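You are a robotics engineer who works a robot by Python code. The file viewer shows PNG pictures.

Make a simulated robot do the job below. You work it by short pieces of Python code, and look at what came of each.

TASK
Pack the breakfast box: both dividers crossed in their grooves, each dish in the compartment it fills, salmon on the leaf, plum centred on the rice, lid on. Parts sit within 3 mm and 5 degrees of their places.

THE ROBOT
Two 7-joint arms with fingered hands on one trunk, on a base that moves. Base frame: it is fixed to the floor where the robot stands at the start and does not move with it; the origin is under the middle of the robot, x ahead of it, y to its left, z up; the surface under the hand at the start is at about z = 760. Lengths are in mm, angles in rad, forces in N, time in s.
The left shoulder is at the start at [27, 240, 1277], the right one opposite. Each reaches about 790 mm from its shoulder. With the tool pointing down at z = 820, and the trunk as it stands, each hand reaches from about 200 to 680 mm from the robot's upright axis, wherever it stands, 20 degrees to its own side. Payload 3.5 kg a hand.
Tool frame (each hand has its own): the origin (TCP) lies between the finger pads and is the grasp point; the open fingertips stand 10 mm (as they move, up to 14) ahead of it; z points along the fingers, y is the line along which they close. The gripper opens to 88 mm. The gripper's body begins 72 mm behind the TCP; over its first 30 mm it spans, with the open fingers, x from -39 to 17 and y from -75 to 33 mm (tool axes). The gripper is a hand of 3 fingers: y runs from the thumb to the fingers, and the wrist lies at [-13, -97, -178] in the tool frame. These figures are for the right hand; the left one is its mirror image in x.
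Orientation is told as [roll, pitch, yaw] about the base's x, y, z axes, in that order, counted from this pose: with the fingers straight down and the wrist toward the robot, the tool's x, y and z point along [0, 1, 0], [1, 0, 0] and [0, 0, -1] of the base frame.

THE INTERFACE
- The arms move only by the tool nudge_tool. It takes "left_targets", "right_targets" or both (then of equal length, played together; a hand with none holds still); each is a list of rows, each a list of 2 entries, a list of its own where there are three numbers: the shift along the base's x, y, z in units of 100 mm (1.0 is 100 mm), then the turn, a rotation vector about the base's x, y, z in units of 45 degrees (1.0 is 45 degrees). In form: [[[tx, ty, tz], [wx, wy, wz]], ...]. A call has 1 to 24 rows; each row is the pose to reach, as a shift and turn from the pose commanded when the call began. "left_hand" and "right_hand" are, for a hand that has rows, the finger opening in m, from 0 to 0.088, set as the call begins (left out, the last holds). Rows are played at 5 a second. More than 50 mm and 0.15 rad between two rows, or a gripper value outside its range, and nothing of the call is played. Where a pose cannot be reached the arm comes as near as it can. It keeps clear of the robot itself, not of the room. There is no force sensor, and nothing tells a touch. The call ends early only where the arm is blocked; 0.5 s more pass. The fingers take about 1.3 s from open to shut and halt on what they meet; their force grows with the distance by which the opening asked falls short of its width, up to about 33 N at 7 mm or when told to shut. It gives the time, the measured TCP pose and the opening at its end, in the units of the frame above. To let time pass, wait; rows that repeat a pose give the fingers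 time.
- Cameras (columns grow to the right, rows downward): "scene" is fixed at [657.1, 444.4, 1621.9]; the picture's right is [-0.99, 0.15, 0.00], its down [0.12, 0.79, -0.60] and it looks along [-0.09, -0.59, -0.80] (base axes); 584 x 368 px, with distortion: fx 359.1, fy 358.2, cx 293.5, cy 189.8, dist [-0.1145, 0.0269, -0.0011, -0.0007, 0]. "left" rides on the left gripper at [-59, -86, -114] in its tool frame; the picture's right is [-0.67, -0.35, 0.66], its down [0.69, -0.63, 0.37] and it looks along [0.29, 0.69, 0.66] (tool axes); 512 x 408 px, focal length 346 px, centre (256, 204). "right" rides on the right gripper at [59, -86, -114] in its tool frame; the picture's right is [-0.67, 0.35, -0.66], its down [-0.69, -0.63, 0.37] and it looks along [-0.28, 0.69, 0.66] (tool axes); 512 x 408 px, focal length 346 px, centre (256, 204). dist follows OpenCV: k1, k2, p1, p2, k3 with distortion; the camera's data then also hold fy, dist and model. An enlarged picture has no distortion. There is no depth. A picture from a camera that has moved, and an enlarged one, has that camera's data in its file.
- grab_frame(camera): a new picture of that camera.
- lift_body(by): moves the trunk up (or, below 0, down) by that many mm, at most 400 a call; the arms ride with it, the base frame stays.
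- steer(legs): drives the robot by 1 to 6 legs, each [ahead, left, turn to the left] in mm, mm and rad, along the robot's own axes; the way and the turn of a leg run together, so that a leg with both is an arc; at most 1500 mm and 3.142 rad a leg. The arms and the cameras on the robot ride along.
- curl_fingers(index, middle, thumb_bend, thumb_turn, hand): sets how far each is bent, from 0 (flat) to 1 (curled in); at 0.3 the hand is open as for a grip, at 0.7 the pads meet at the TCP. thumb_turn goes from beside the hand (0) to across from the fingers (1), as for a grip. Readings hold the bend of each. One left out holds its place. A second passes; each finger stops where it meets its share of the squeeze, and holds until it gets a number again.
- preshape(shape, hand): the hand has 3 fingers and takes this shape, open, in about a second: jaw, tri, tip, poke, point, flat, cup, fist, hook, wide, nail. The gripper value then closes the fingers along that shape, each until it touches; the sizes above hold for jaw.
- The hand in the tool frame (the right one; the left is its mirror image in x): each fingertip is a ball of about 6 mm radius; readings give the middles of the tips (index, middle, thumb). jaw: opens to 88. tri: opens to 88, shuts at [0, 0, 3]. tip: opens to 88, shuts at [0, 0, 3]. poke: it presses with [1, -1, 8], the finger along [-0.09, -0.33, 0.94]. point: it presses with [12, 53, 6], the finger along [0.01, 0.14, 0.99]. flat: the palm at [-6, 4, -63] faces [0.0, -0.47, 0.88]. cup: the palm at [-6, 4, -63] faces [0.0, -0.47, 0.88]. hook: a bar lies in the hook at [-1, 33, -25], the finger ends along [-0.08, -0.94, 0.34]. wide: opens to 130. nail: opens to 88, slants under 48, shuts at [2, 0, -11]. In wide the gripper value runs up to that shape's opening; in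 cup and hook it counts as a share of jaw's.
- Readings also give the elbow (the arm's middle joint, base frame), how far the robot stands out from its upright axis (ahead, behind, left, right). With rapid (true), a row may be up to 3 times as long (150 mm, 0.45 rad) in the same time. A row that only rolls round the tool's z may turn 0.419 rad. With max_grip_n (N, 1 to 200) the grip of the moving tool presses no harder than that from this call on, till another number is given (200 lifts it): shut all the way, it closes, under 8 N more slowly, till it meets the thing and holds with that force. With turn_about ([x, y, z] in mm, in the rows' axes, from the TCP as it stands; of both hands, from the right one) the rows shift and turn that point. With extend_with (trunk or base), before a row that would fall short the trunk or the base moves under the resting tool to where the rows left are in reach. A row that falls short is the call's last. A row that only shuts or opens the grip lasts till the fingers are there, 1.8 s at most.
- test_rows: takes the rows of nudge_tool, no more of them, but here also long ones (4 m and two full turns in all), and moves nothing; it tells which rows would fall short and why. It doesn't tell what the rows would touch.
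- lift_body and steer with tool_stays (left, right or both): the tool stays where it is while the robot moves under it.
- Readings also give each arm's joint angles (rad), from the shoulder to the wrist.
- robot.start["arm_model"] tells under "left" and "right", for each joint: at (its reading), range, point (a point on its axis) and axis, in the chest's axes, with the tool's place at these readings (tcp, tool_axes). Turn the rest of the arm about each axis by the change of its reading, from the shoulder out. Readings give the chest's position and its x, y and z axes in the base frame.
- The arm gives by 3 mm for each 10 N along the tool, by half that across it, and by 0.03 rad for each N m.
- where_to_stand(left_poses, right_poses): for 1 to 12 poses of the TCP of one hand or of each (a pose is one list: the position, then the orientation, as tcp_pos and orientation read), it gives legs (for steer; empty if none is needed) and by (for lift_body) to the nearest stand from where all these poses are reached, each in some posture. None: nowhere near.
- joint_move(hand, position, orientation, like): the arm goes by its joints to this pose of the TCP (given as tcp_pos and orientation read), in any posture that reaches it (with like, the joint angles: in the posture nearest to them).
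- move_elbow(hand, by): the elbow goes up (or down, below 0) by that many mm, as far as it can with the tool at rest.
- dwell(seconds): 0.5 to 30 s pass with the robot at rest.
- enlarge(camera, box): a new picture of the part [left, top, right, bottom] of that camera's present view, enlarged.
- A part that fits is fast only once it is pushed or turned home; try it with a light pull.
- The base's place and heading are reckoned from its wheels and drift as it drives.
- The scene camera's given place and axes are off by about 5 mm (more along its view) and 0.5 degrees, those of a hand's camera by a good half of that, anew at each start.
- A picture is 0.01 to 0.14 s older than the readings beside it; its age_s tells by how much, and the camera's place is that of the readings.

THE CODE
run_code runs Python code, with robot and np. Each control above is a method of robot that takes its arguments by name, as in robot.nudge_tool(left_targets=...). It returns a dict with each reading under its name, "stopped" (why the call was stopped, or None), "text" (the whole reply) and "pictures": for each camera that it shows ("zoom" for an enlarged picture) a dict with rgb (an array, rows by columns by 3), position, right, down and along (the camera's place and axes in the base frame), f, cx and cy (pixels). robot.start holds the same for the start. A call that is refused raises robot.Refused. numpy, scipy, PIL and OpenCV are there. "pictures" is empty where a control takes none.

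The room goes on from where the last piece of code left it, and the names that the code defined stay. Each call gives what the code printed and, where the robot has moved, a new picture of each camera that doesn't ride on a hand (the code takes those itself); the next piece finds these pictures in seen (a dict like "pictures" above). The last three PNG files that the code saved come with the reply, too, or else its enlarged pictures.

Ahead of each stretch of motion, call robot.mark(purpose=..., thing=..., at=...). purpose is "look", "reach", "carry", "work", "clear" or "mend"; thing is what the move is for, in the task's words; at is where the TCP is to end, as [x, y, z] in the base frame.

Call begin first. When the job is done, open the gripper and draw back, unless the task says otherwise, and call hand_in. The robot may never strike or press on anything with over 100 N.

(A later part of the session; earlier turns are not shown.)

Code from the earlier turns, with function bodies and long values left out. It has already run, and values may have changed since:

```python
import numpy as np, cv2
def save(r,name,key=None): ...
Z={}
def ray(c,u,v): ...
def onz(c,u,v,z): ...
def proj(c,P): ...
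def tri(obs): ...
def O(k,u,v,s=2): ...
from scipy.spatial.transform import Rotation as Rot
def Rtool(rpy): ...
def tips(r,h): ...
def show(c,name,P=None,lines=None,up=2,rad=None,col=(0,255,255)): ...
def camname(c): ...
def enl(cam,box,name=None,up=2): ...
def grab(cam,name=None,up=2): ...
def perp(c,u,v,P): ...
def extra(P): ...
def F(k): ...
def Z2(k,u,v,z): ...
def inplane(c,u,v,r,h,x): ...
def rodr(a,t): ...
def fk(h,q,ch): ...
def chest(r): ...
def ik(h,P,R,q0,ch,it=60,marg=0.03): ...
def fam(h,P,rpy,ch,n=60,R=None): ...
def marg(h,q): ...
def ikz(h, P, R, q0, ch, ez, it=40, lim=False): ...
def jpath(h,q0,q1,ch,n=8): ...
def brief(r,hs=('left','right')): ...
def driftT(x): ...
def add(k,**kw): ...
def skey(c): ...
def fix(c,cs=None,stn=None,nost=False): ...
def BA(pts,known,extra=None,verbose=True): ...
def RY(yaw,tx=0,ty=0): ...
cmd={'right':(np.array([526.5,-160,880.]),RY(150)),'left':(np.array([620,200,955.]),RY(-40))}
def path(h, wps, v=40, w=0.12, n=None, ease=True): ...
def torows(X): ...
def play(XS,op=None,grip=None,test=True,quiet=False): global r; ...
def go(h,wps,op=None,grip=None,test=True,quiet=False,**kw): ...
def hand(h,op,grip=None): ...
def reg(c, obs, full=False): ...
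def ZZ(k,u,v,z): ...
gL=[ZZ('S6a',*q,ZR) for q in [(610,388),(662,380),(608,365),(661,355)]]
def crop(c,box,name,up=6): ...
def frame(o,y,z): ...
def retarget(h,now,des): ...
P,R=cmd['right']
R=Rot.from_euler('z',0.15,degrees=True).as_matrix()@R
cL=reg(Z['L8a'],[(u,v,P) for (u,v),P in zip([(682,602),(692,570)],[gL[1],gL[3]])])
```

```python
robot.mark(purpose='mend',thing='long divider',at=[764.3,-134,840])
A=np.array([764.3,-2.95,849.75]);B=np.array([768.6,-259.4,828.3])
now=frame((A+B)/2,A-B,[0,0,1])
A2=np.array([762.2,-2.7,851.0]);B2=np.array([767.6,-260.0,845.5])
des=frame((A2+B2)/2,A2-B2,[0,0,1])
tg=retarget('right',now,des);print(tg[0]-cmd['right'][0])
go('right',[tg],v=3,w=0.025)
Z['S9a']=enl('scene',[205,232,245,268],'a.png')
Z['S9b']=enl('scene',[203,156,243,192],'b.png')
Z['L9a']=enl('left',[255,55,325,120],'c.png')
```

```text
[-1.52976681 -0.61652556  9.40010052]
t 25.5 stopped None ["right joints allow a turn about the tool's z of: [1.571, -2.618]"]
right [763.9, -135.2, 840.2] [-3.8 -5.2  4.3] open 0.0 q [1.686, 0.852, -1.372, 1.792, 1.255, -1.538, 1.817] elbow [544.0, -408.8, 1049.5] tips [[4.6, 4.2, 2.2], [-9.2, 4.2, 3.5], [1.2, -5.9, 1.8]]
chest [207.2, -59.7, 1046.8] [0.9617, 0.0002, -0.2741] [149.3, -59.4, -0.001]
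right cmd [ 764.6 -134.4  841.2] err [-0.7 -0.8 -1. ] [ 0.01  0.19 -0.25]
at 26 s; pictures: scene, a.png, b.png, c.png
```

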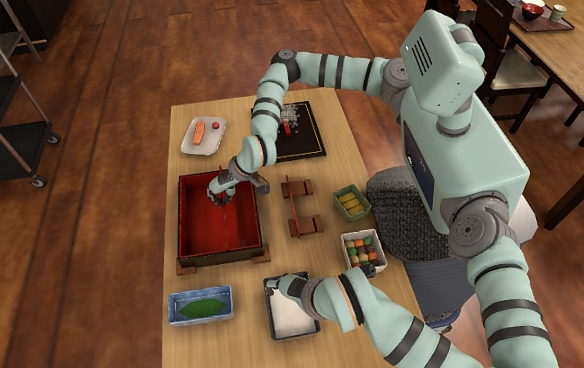

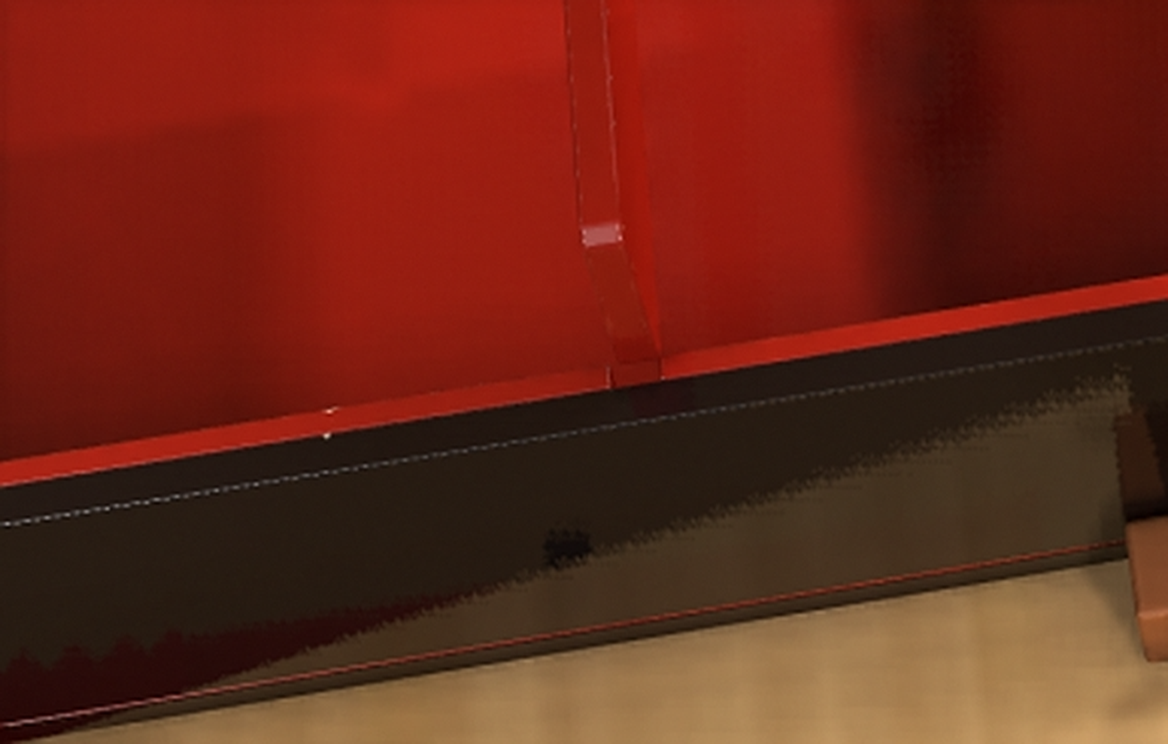

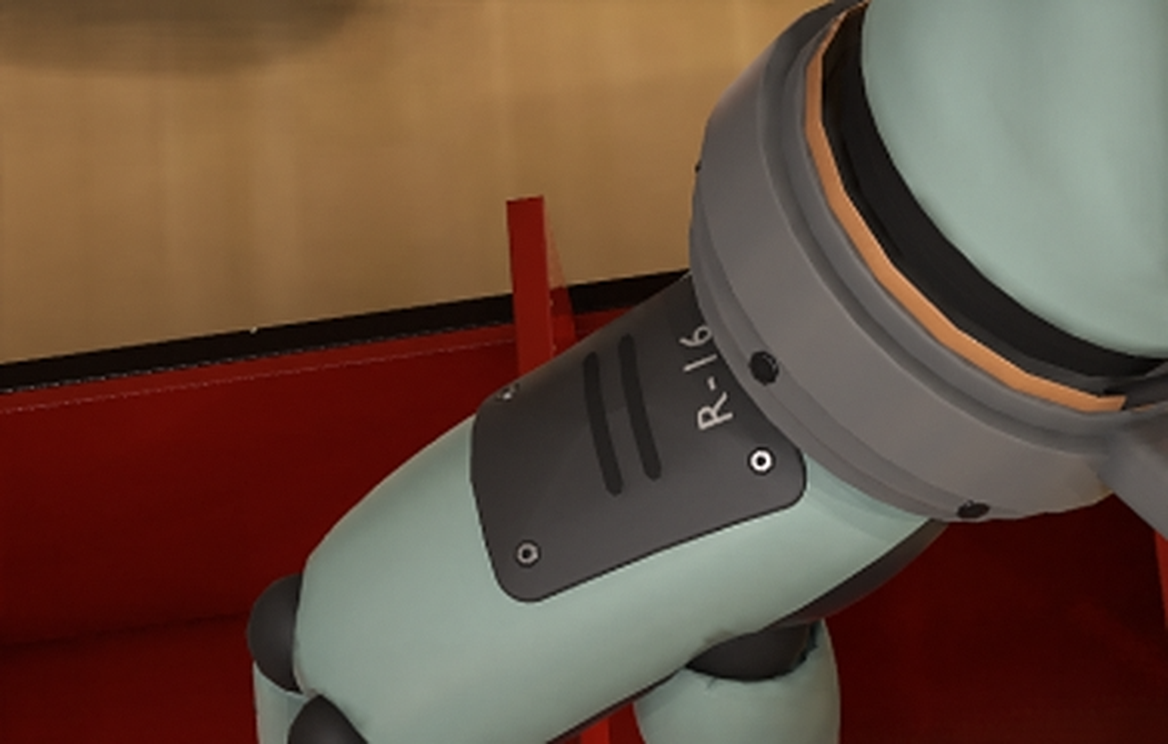

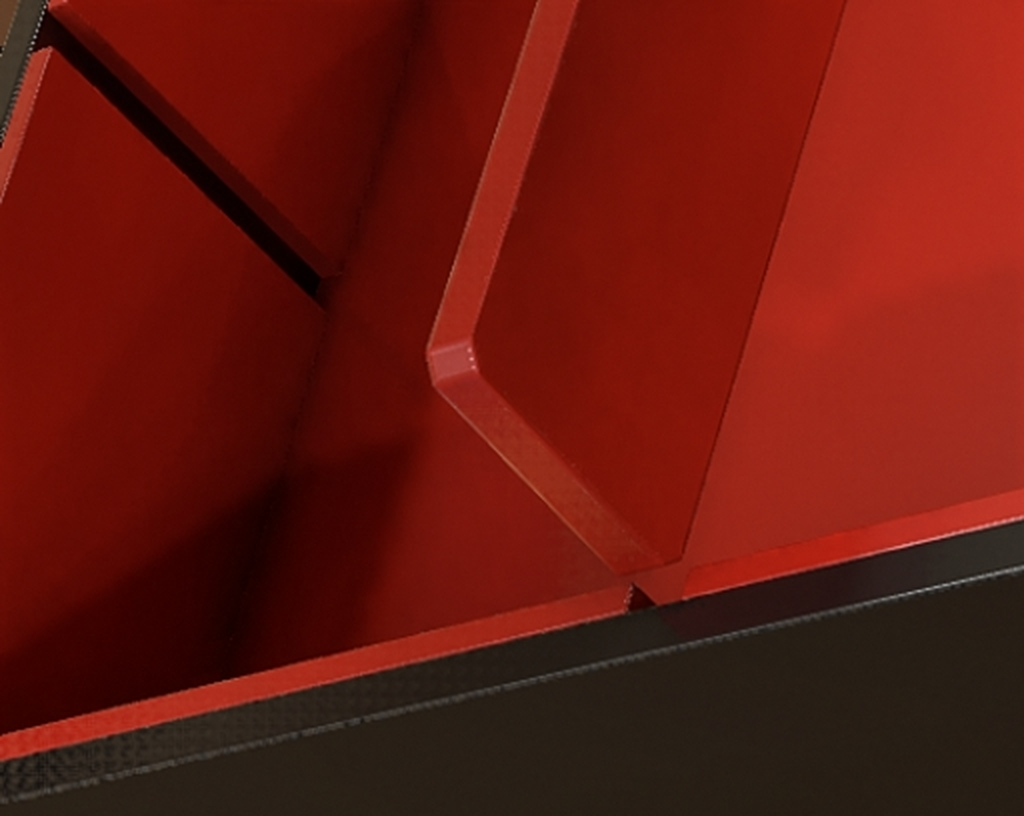

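```python
cL=reg(Z['L9a'],[(u,v,P) for (u,v),P in zip([(625,612),(683,600),(633,585),(693,567)],gL)])
for a,b in zip([(582,227),(619,222),(585,247),(622,242),(618,365),(656,359)],[(428,349),(469,340),(435,386),(477,376),(617,576),(660,565)]):
    print(tri([(F('S9a'),a[0]/2,a[1]/2),(cL,b[0]/2,b[1]/2)]))
for z in [844,846,848]: print(z,ZZ('S9b',507,200,z).round(1),ZZ('S9b',543,196,z).round(1))
```

```text
reg [ 0.   0.1 -0.1  0.3  0.1  0.2] [0.15, 0.09, 0.16, 0.08]
(array([763.4,  -3.4, 851.2]), [0.1, 0.1])
(array([759. ,  -3.5, 850.9]), [0.1, 0.1])
(array([763.5,  -1.5, 849.2]), [0.2, 0.2])
(array([759.1,  -1.7, 848.8]), [0.2, 0.2])
(array([763.9,  -0.6, 821.3]), [0.1, 0.1])
(array([759.2,  -0.8, 821.1]), [0.1, 0.1])
844 [ 769.9 -261.8  844. ] [ 764.9 -261.7  844. ]
846 [ 769.6 -260.   846. ] [ 764.6 -259.9  846. ]
848 [ 769.3 -258.2  848. ] [ 764.3 -258.1  848. ]
at 26 s; pictures: none, as the robot has not moved
```

```python
robot.mark(purpose='carry',thing='long divider',at=[764.3,-134,793])
P,R=cmd['right'];R=Rot.from_euler('x',-1.1,degrees=True).as_matrix()@R
go('right',[(P+[-0.3,0.2,-7],R)],v=2.4)
Z['S10a']=enl('scene',[205,232,245,268],'a.png')
Z['S10b']=enl('scene',[203,156,243,192],'b.png')
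```

```text
t 26.5 stopped None ["right joints allow a turn about the tool's z of: [1.396, -2.618]"]
right [764.6, -134.5, 834.5] [-4.9 -5.1  4.5] open 0.0 q [1.682, 0.834, -1.382, 1.78, 1.246, -1.55, 1.822] elbow [545.7, -404.2, 1049.0] tips [[4.6, 4.2, 2.2], [-8.8, 5.1, 2.9], [1.2, -5.9, 1.8]]
chest [207.0, -60.0, 1046.8] [0.9617, 0.0002, -0.274] [149.2, -59.4, -0.001]
right cmd [ 764.3 -134.2  834.2] err [ 0.3 -0.3  0.3] [ 0.08  0.16 -0.17]
at 27 s; pictures: scene, a.png, b.png
```

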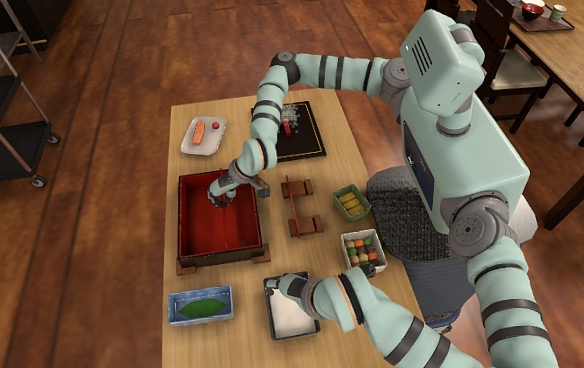

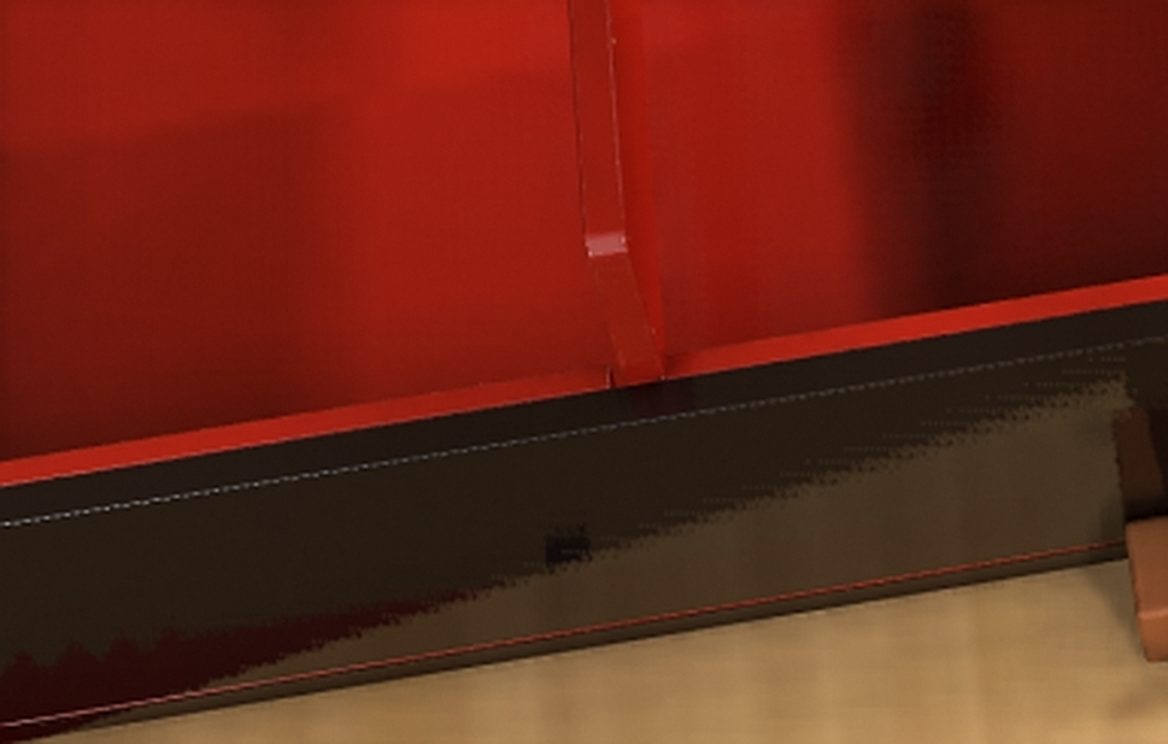

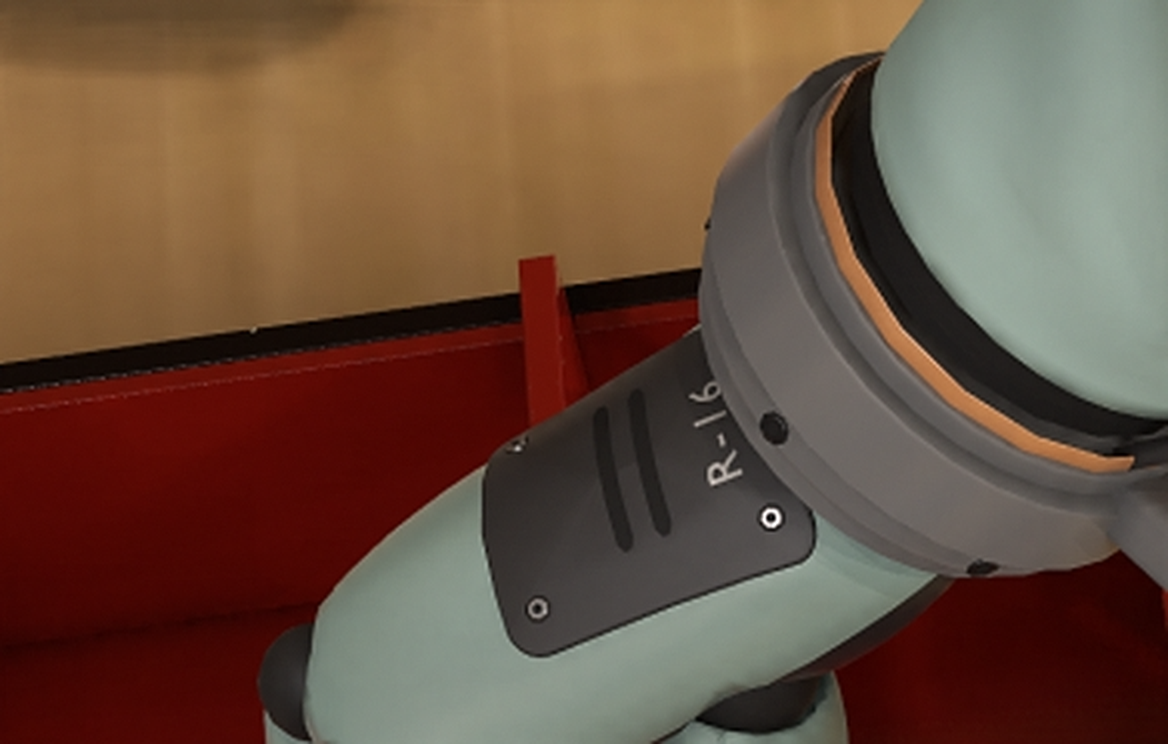

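```python
Z['L10a']=enl('left',[255,55,325,120],'c.png')
Z['L10b']=enl('left',[285,90,315,114],'a.png')
for z in [834,836,838]: print(z,ZZ('S10b',518,260,z).round(1),ZZ('S10b',554,256,z).round(1))
```

```text
834 [ 770.1 -259.3  834. ] [ 765.1 -259.3  834. ]
836 [ 769.8 -257.6  836. ] [ 764.8 -257.5  836. ]
838 [ 769.5 -255.8  838. ] [ 764.5 -255.7  838. ]
at 27 s; pictures: c.png, a.png
```

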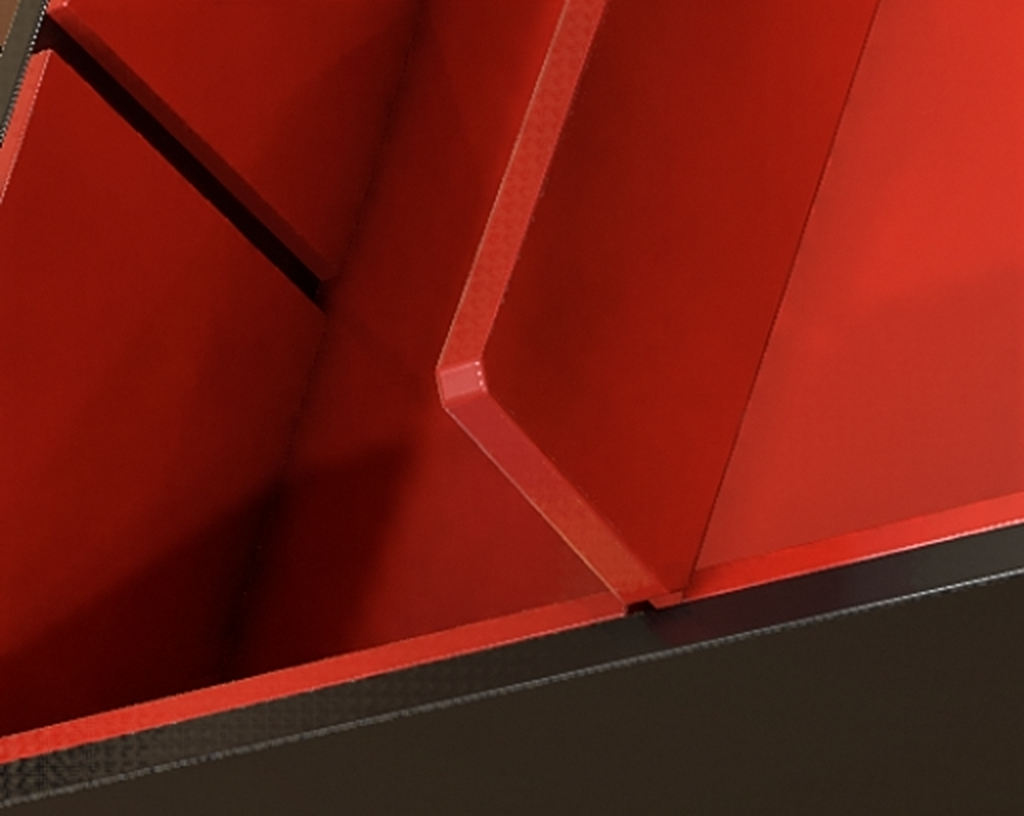

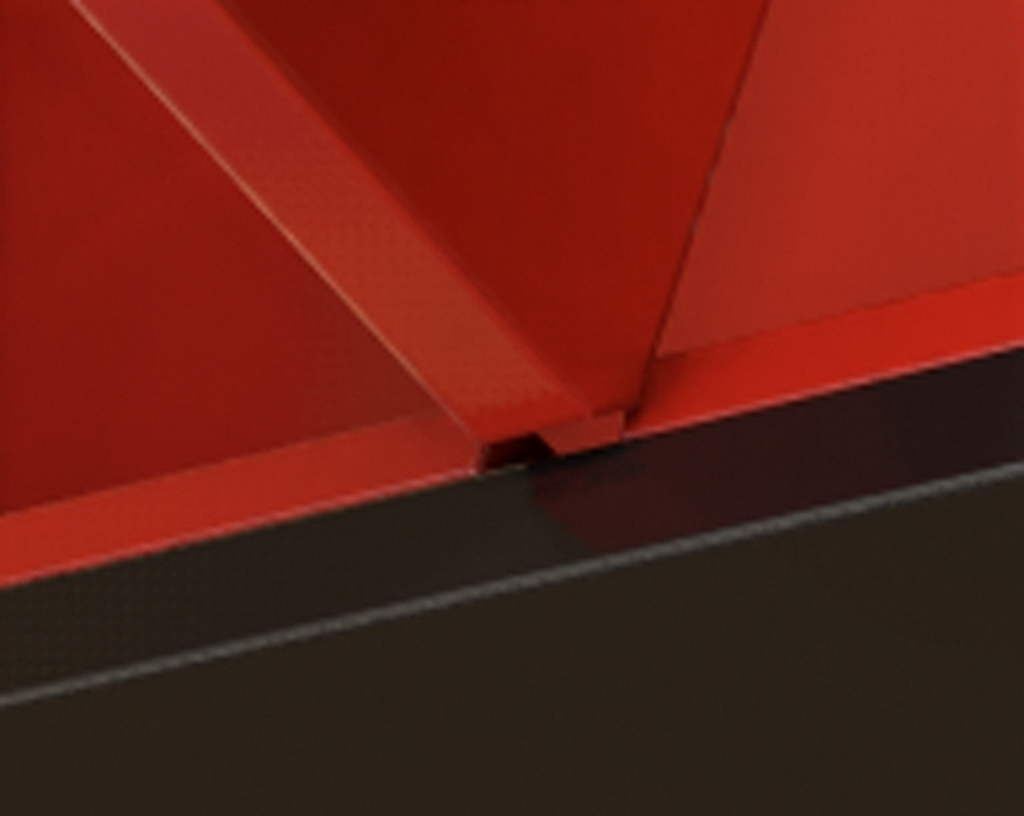

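```python
robot.mark(purpose='mend',thing='long divider',at=[765.2,-134.5,841])
A=np.array([760.6,-2.9,849.3]);B=np.array([767.5,-259.6,834.0])
now=frame((A+B)/2,A-B,[0,0,1])
A2=np.array([762.2,-2.8,849.6]);B2=np.array([767.9,-260.0,846.0])
des=frame((A2+B2)/2,A2-B2,[0,0,1])
tg=retarget('right',now,des);print(tg[0]-cmd['right'][0])
go('right',[tg],v=3,w=0.025)
Z['S11a']=enl('scene',[205,232,245,268],'a.png')
Z['L11b']=enl('left',[285,90,315,114],'b.png')
Z['L11a']=enl('left',[255,55,325,120],'c.png')
```

```text
[ 0.99349049 -0.48454269  6.29201578]
t 27.5 stopped None ["right joints allow a turn about the tool's z of: [1.396, -2.443]"]
right [765.5, -134.4, 840.2] [-7.8 -5.   4.7] open 0.0 q [1.709, 0.82, -1.395, 1.768, 1.279, -1.6, 1.817] elbow [548.1, -401.4, 1051.2] tips [[4.6, 4.2, 2.2], [-9.2, 3.9, 2.7], [1.2, -5.9, 1.8]]
chest [207.2, -59.6, 1046.8] [0.9617, 0.0002, -0.2742] [149.2, -59.4, -0.001]
right cmd [ 765.2 -134.7  840.5] err [ 0.3  0.3 -0.3] [-0.22  0.1   0.06]
at 27 s; pictures: scene, a.png, b.png, c.png
```

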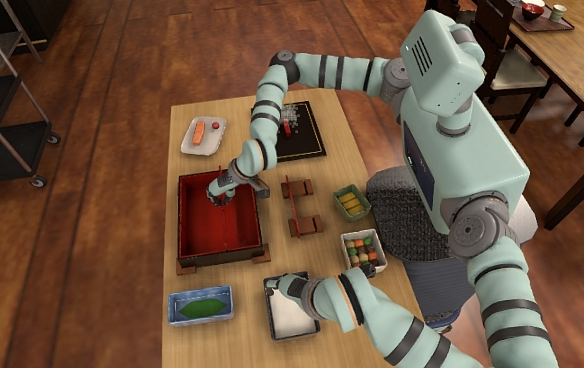

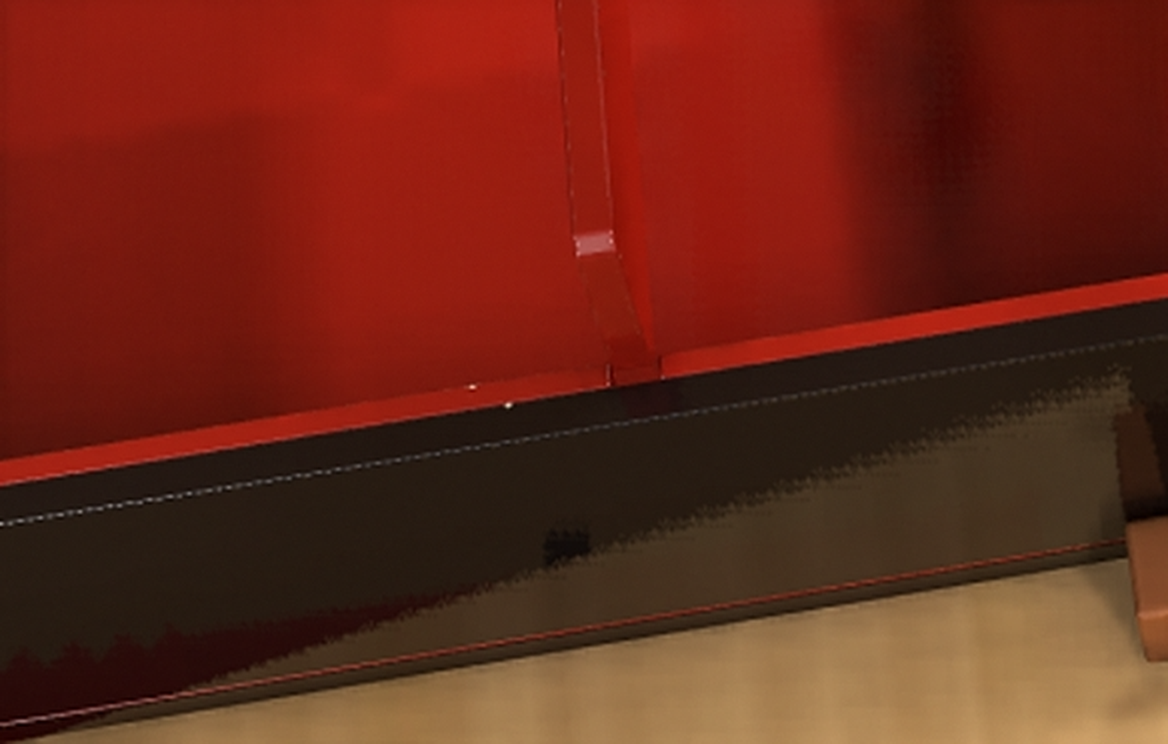

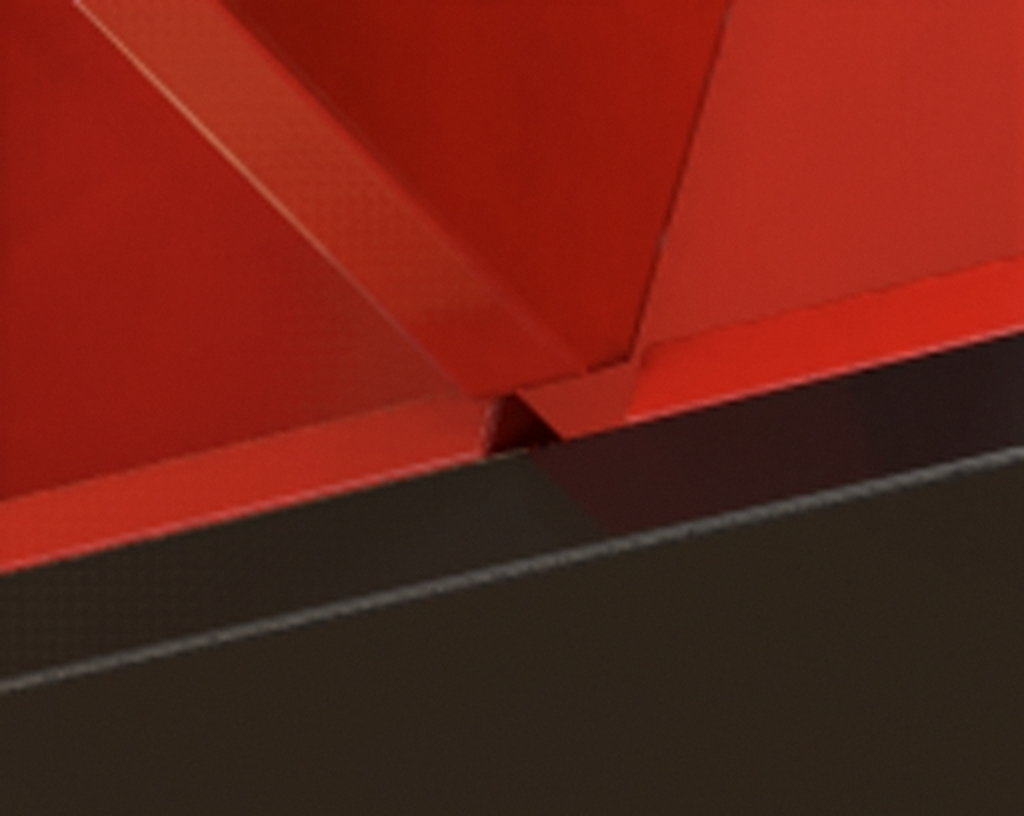

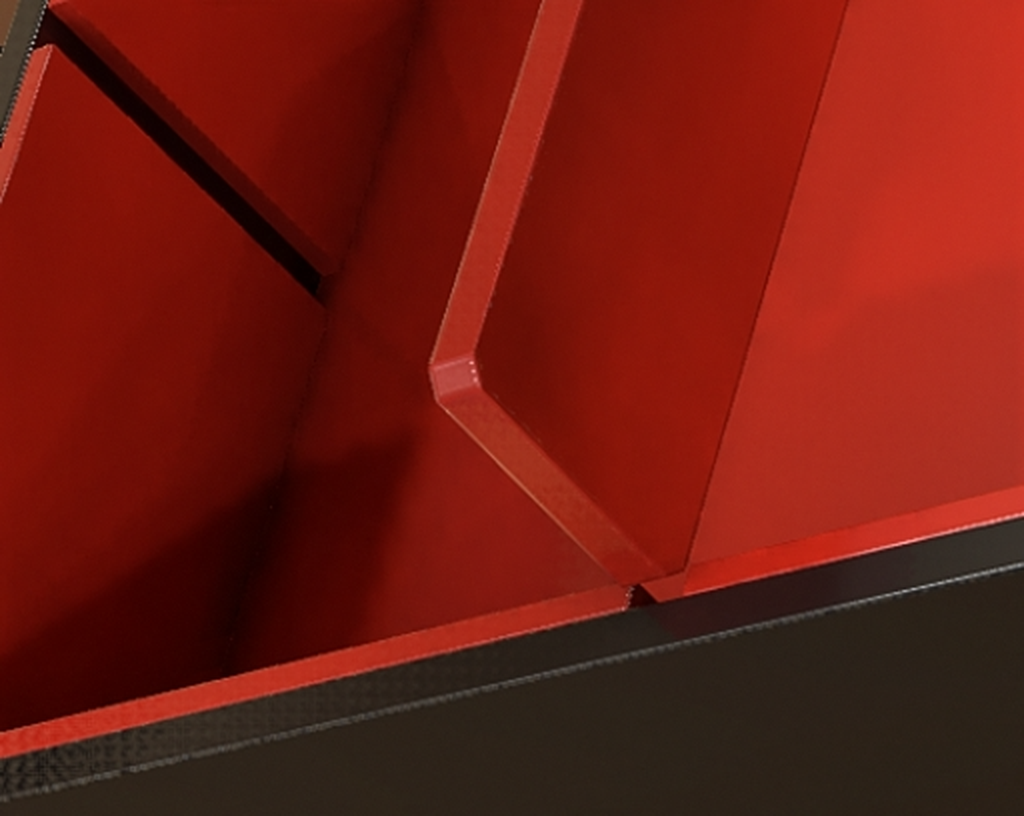

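```python
cL=reg(Z['L11a'],[(u,v,P) for (u,v),P in zip([(626,608),(685,595),(634,582),(693,563)],gL)])
for a,b in zip([(574,235),(611,230),(577,255),(615,250),(611,371),(649,365)],[(429,365),(473,354),(436,401),(480,390),(620,586),(665,575)]):
    print(tri([(F('S11a'),a[0]/2,a[1]/2),(cL,b[0]/2,b[1]/2)]))
```

```text
reg [ 0.1  0.2 -0.1  0.4  0.   0.3] [0.15, 0.2, 0.23, 0.01]
(array([764.7,  -3.2, 849.4]), [0.1, 0.1])
(array([760.3,  -3.6, 848.8]), [0.1, 0.1])
(array([764.8,  -1.3, 847.4]), [0.4, 0.4])
(array([760.3,  -1.6, 846.9]), [0.3, 0.3])
(array([765. ,  -0.8, 819.4]), [0.1, 0.1])
(array([760.4,  -1.2, 818.9]), [0.0, 0.0])
at 27 s; pictures: none, as the robot has not moved
```

```python
robot.mark(purpose='carry',thing='long divider',at=[765,-134.5,791])
P,R=cmd['right'];R=Rot.from_euler('x',-0.6,degrees=True).as_matrix()@R
go('right',[(P+[-0.2,0.2,-5],R)],v=2.5)
Z['S12a']=enl('scene',[205,232,245,268],'a.png')
Z['S12b']=enl('scene',[203,156,243,192],'b.png')
```

```text
t 28.5 stopped None ["right joints allow a turn about the tool's z of: [1.396, -2.443]"]
right [765.8, -134.1, 834.8] [-8.3 -4.8  4.7] open 0.0 q [1.723, 0.815, -1.421, 1.765, 1.279, -1.588, 1.824] elbow [547.0, -399.0, 1053.6] tips [[4.6, 4.2, 2.2], [-9.2, 3.9, 2.7], [1.2, -5.9, 1.8]]
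chest [207.0, -59.1, 1045.5] [0.9613, 0.0002, -0.2756] [149.3, -59.4, -0.001]
right cmd [ 765.  -134.5  835.5] err [ 0.8  0.4 -0.7] [-0.09  0.24  0.02]
at 28 s; pictures: scene, a.png, b.png
```

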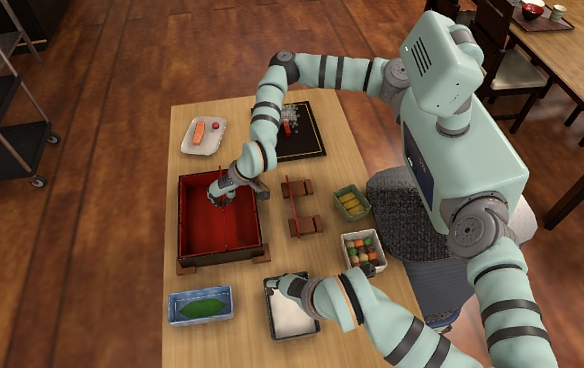

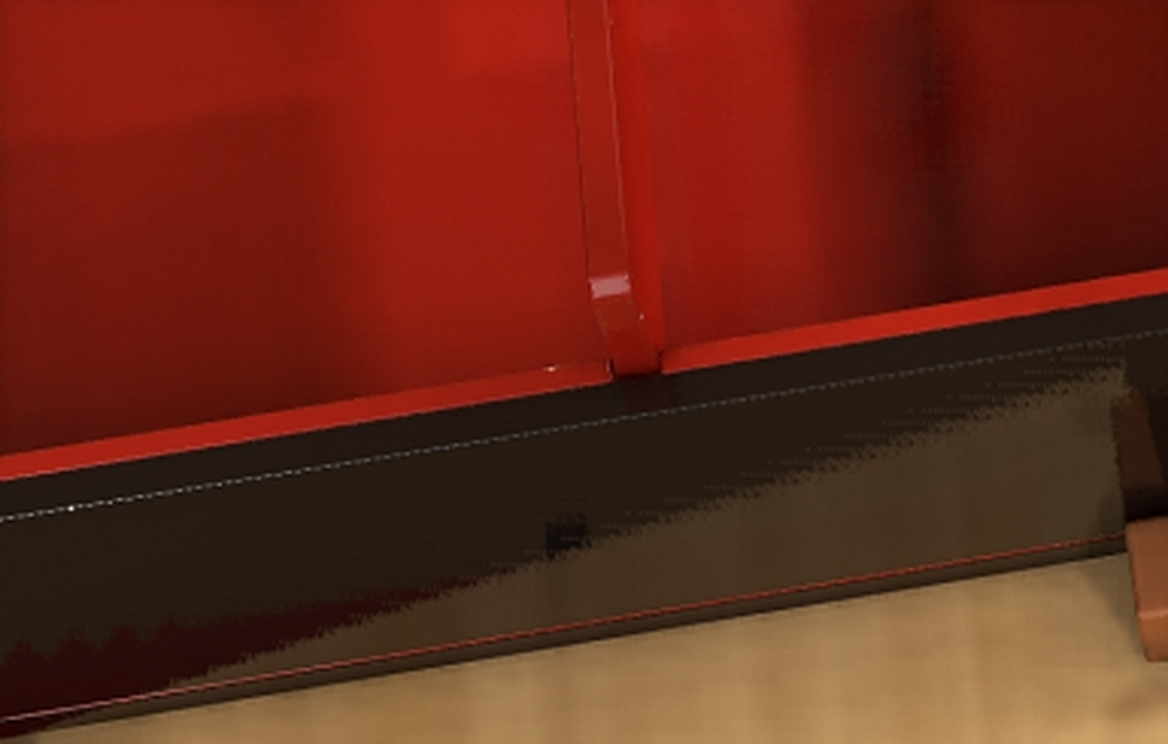

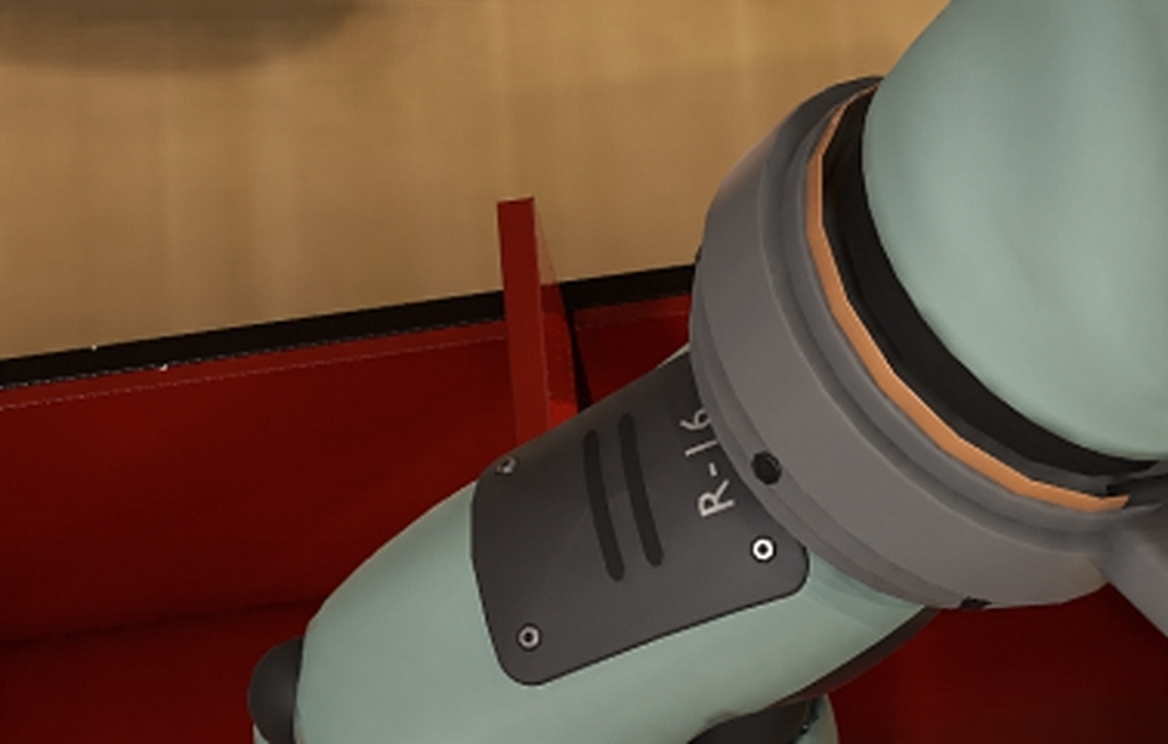

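```python
P,R=cmd['right'];R=Rot.from_euler('x',1.0,degrees=True).as_matrix()@R
go('right',[(P+[-0.3,0.4,-6],R),(P+[-0.3,0.4,-41],R)],v=4.5)
Z['S13']=enl('scene',[165,160,280,280],'a.png')
Z['R13']=grab('right','b.png')
Z['L13']=enl('left',[220,0,430,160],'c.png')
```

```text
t 30.7 stopped None ["right joints allow a turn about the tool's z of: [1.047, -2.443]"]
right [765.1, -132.3, 804.2] [-7.4 -5.5  4.6] open 0.0 q [1.655, 0.785, -1.433, 1.735, 1.175, -1.539, 1.834] elbow [548.9, -396.5, 1032.2] tips [[5.0, 5.7, 2.6], [-9.9, 3.8, 3.0], [-0.1, -6.0, 1.3]]
chest [203.8, -57.7, 1046.1] [0.9623, 0.0001, -0.272] [149.3, -59.4, -0.001]
right cmd [ 764.7 -134.1  794.5] err [0.4 1.8 9.7] [-0.24 -0.38 -0.02]
at 31 s; pictures: scene, a.png, b.png, c.png
```

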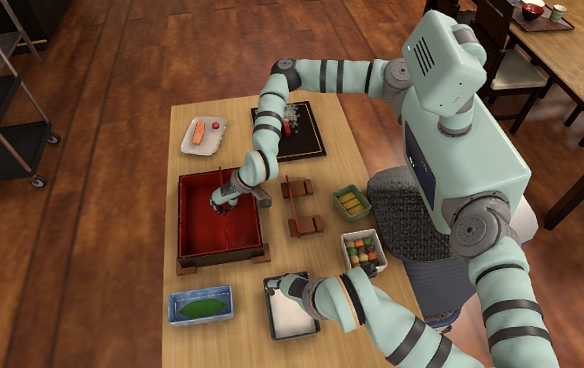

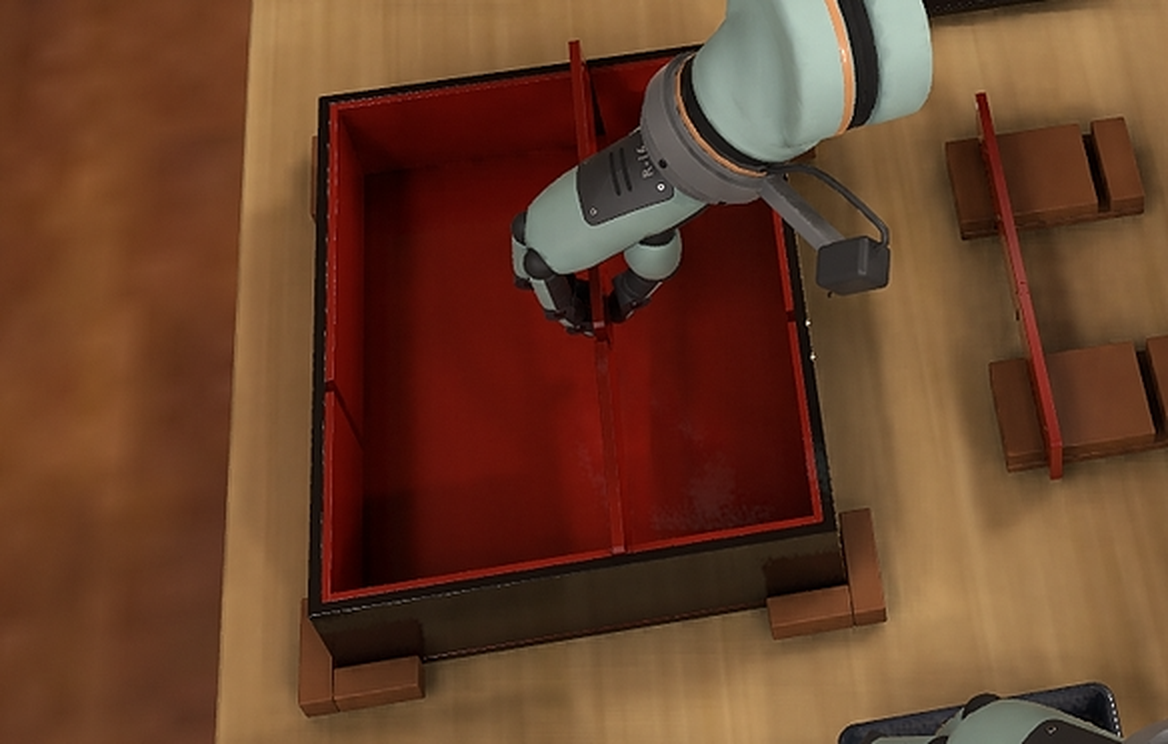

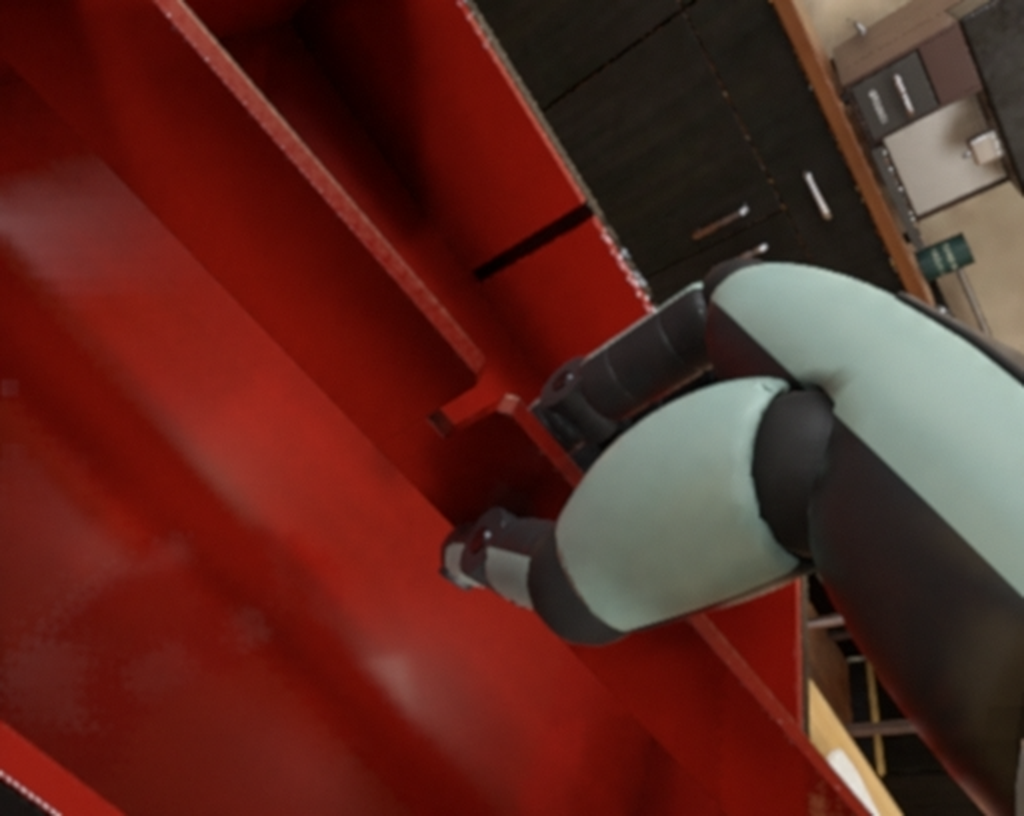

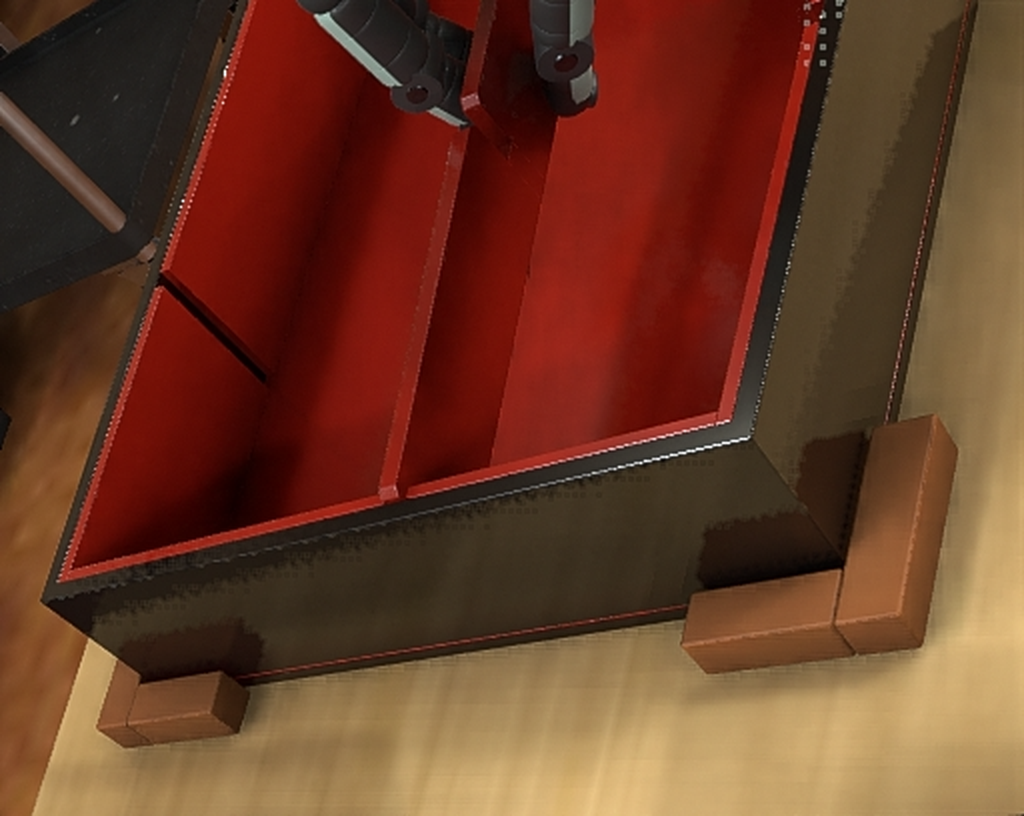

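```python
for z in [838,840,842,844]: print(z,ZZ('S13',575,41.5,z).round(1))
robot.mark(purpose='mend',thing='long divider',at=[766.7,-222,831])
P,R=cmd['right']
go('right',[(P+[0,0.5,9.5],R)],v=5)
R=RY(3.9);R=Rot.from_euler('y',-5.3,degrees=True).as_matrix()@R
R=Rot.from_euler('x',-4,degrees=True).as_matrix()@R
go('right',[([765.6,-165,822],R,20),([767,-222,832],R,20)],op=18)
Z['S14']=enl('scene',[165,160,280,280],'a.png')
Z['R14']=grab('right','b.png')
```

```text
838 [ 768.7 -263.1  838. ]
840 [ 768.4 -261.3  840. ]
842 [ 768.1 -259.5  842. ]
844 [ 767.8 -257.7  844. ]
t 31.4 stopped None ["right joints allow a turn about the tool's z of: [1.396, -2.443]"]
right [764.9, -132.3, 804.9] [-7.5 -5.2  4.7] open 0.0 q [1.66, 0.789, -1.431, 1.744, 1.19, -1.55, 1.836] elbow [548.9, -399.5, 1033.1] tips [[5.0, 5.7, 2.6], [-9.9, 3.8, 3.0], [-0.9, -6.1, 1.9]]
chest [206.8, -59.3, 1045.0] [0.9613, 0.0002, -0.2754] [149.3, -59.4, -0.001]
right cmd [ 764.7 -133.6  804. ] err [0.2 1.3 0.9] [-0.32 -0.04  0.09]
t 33.0 stopped None ["right joints allow a turn about the tool's z of: [1.047, -2.967]"]
right [766.7, -222.3, 831.2] [-4.5 -4.8  4.4] open 20.5 q [1.611, 1.086, -1.375, 1.876, 1.203, -1.372, 1.66] elbow [508.8, -476.9, 1055.8] tips [[5.8, 16.6, 2.9], [-9.1, 14.9, 2.8], [-0.3, -16.3, 1.7]]
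chest [206.1, -58.9, 1046.3] [0.9616, 0.0003, -0.2746] [149.2, -59.4, -0.001]
right cmd [ 767. -222.  832.] err [-0.3 -0.3 -0.8] [-0.12  0.24  0.07]
at 33 s; pictures: scene, a.png, b.png
```

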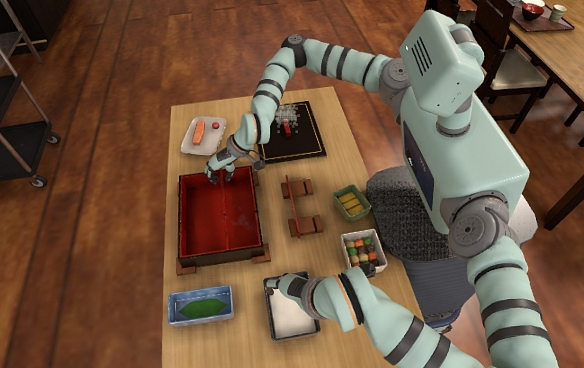

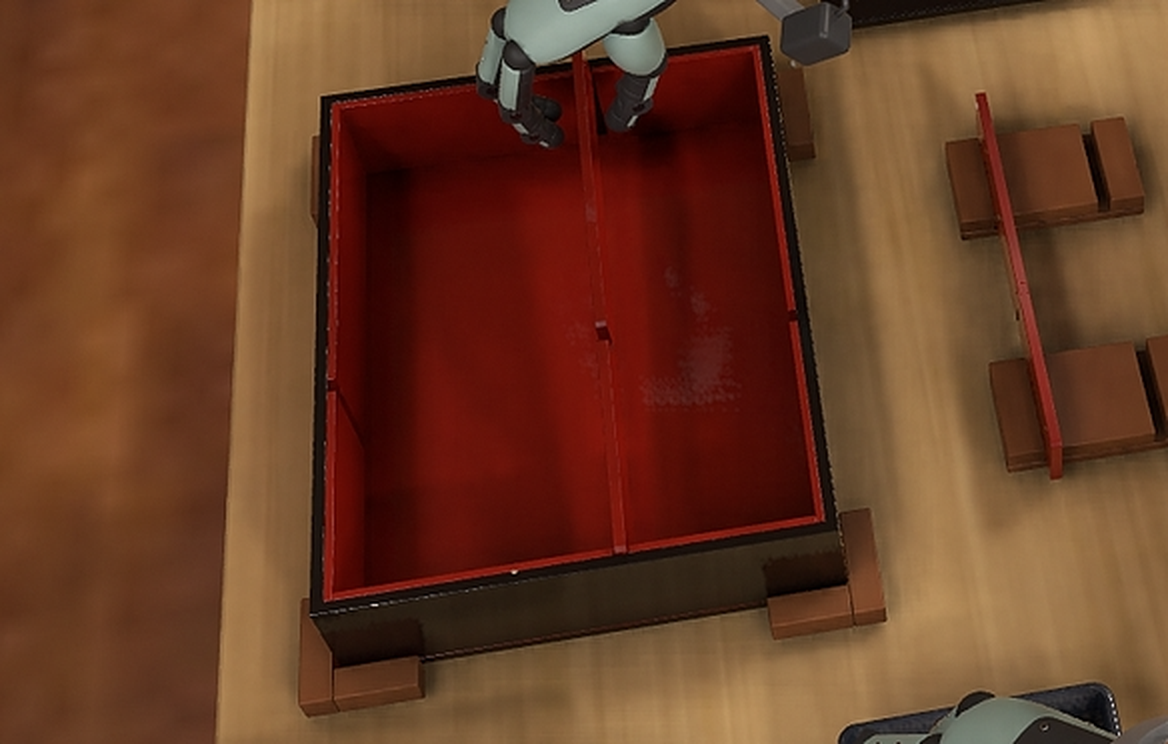

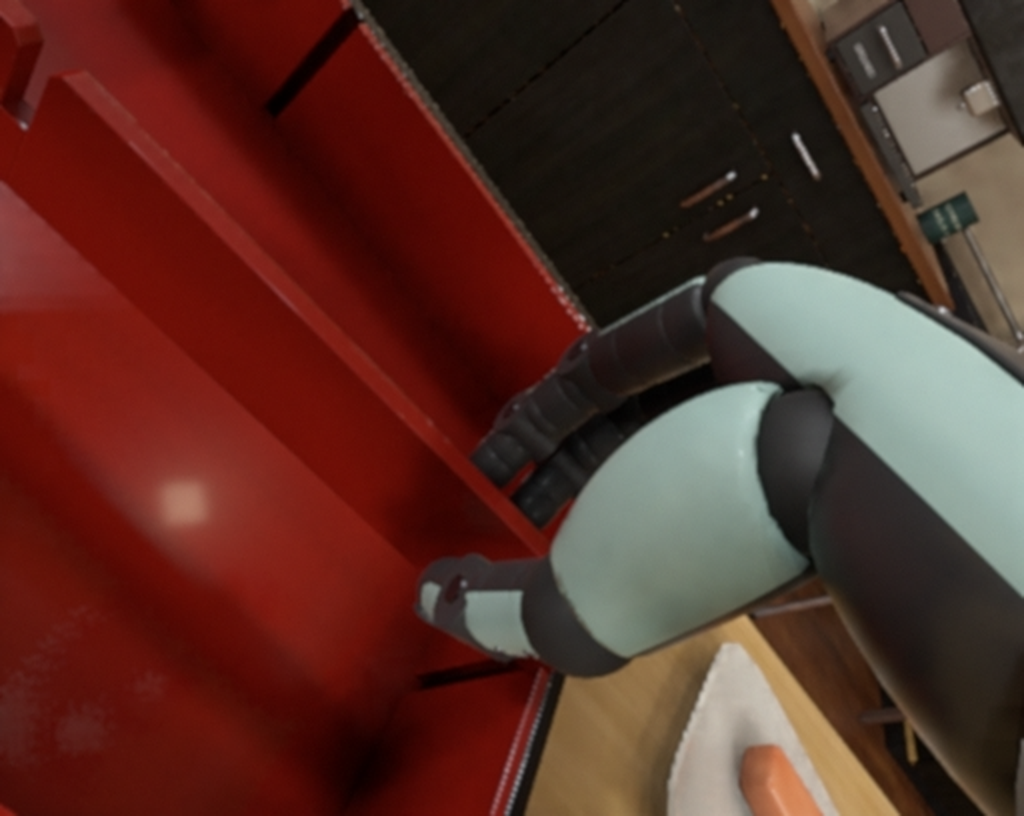

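```python
hand('right',0)
P,R=cmd['right'];R=Rot.from_euler('x',4.5,degrees=True).as_matrix()@R
go('right',[(P+[-0.3,-0.8,-19],R)],v=3.5)
Z['S15']=enl('scene',[165,160,280,280],'a.png')
Z['R15']=grab('right','b.png')
```

```text
t 34.5 stopped None ["right joints allow a turn about the tool's z of: [1.047, -2.967]"]
right [766.7, -222.3, 831.2] [-4.5 -4.8  4.4] open 1.2 q [1.611, 1.084, -1.375, 1.873, 1.203, -1.37, 1.656] elbow [508.8, -476.9, 1055.8] tips [[5.8, 5.8, 4.4], [-9.2, 5.8, 2.7], [0.2, -10.6, 2.5]]
chest [206.1, -59.1, 1046.3] [0.9616, 0.0004, -0.2746] [149.3, -59.4, -0.001]
right cmd [ 767. -222.  832.] err [-0.3 -0.3 -0.8] [-0.12  0.24  0.07]
t 36.0 stopped None ["right joints allow a turn about the tool's z of: [1.047, -5.061]"]
right [766.7, -222.3, 823.0] [-0.1 -6.1  4.1] open 0.9 q [1.552, 1.107, -1.349, 1.871, 1.138, -1.262, 1.648] elbow [502.0, -482.2, 1047.1] tips [[5.5, 4.7, 3.0], [-9.3, 4.4, 1.3], [1.4, -6.4, 0.6]]
chest [202.0, -58.1, 1047.0] [0.9627, 0.0002, -0.2705] [149.2, -59.4, -0.001]
right cmd [ 766.7 -222.8  813. ] err [ 0.   0.5 10. ] [-0.14 -0.76  0.24]
at 36 s; pictures: scene, a.png, b.png
```

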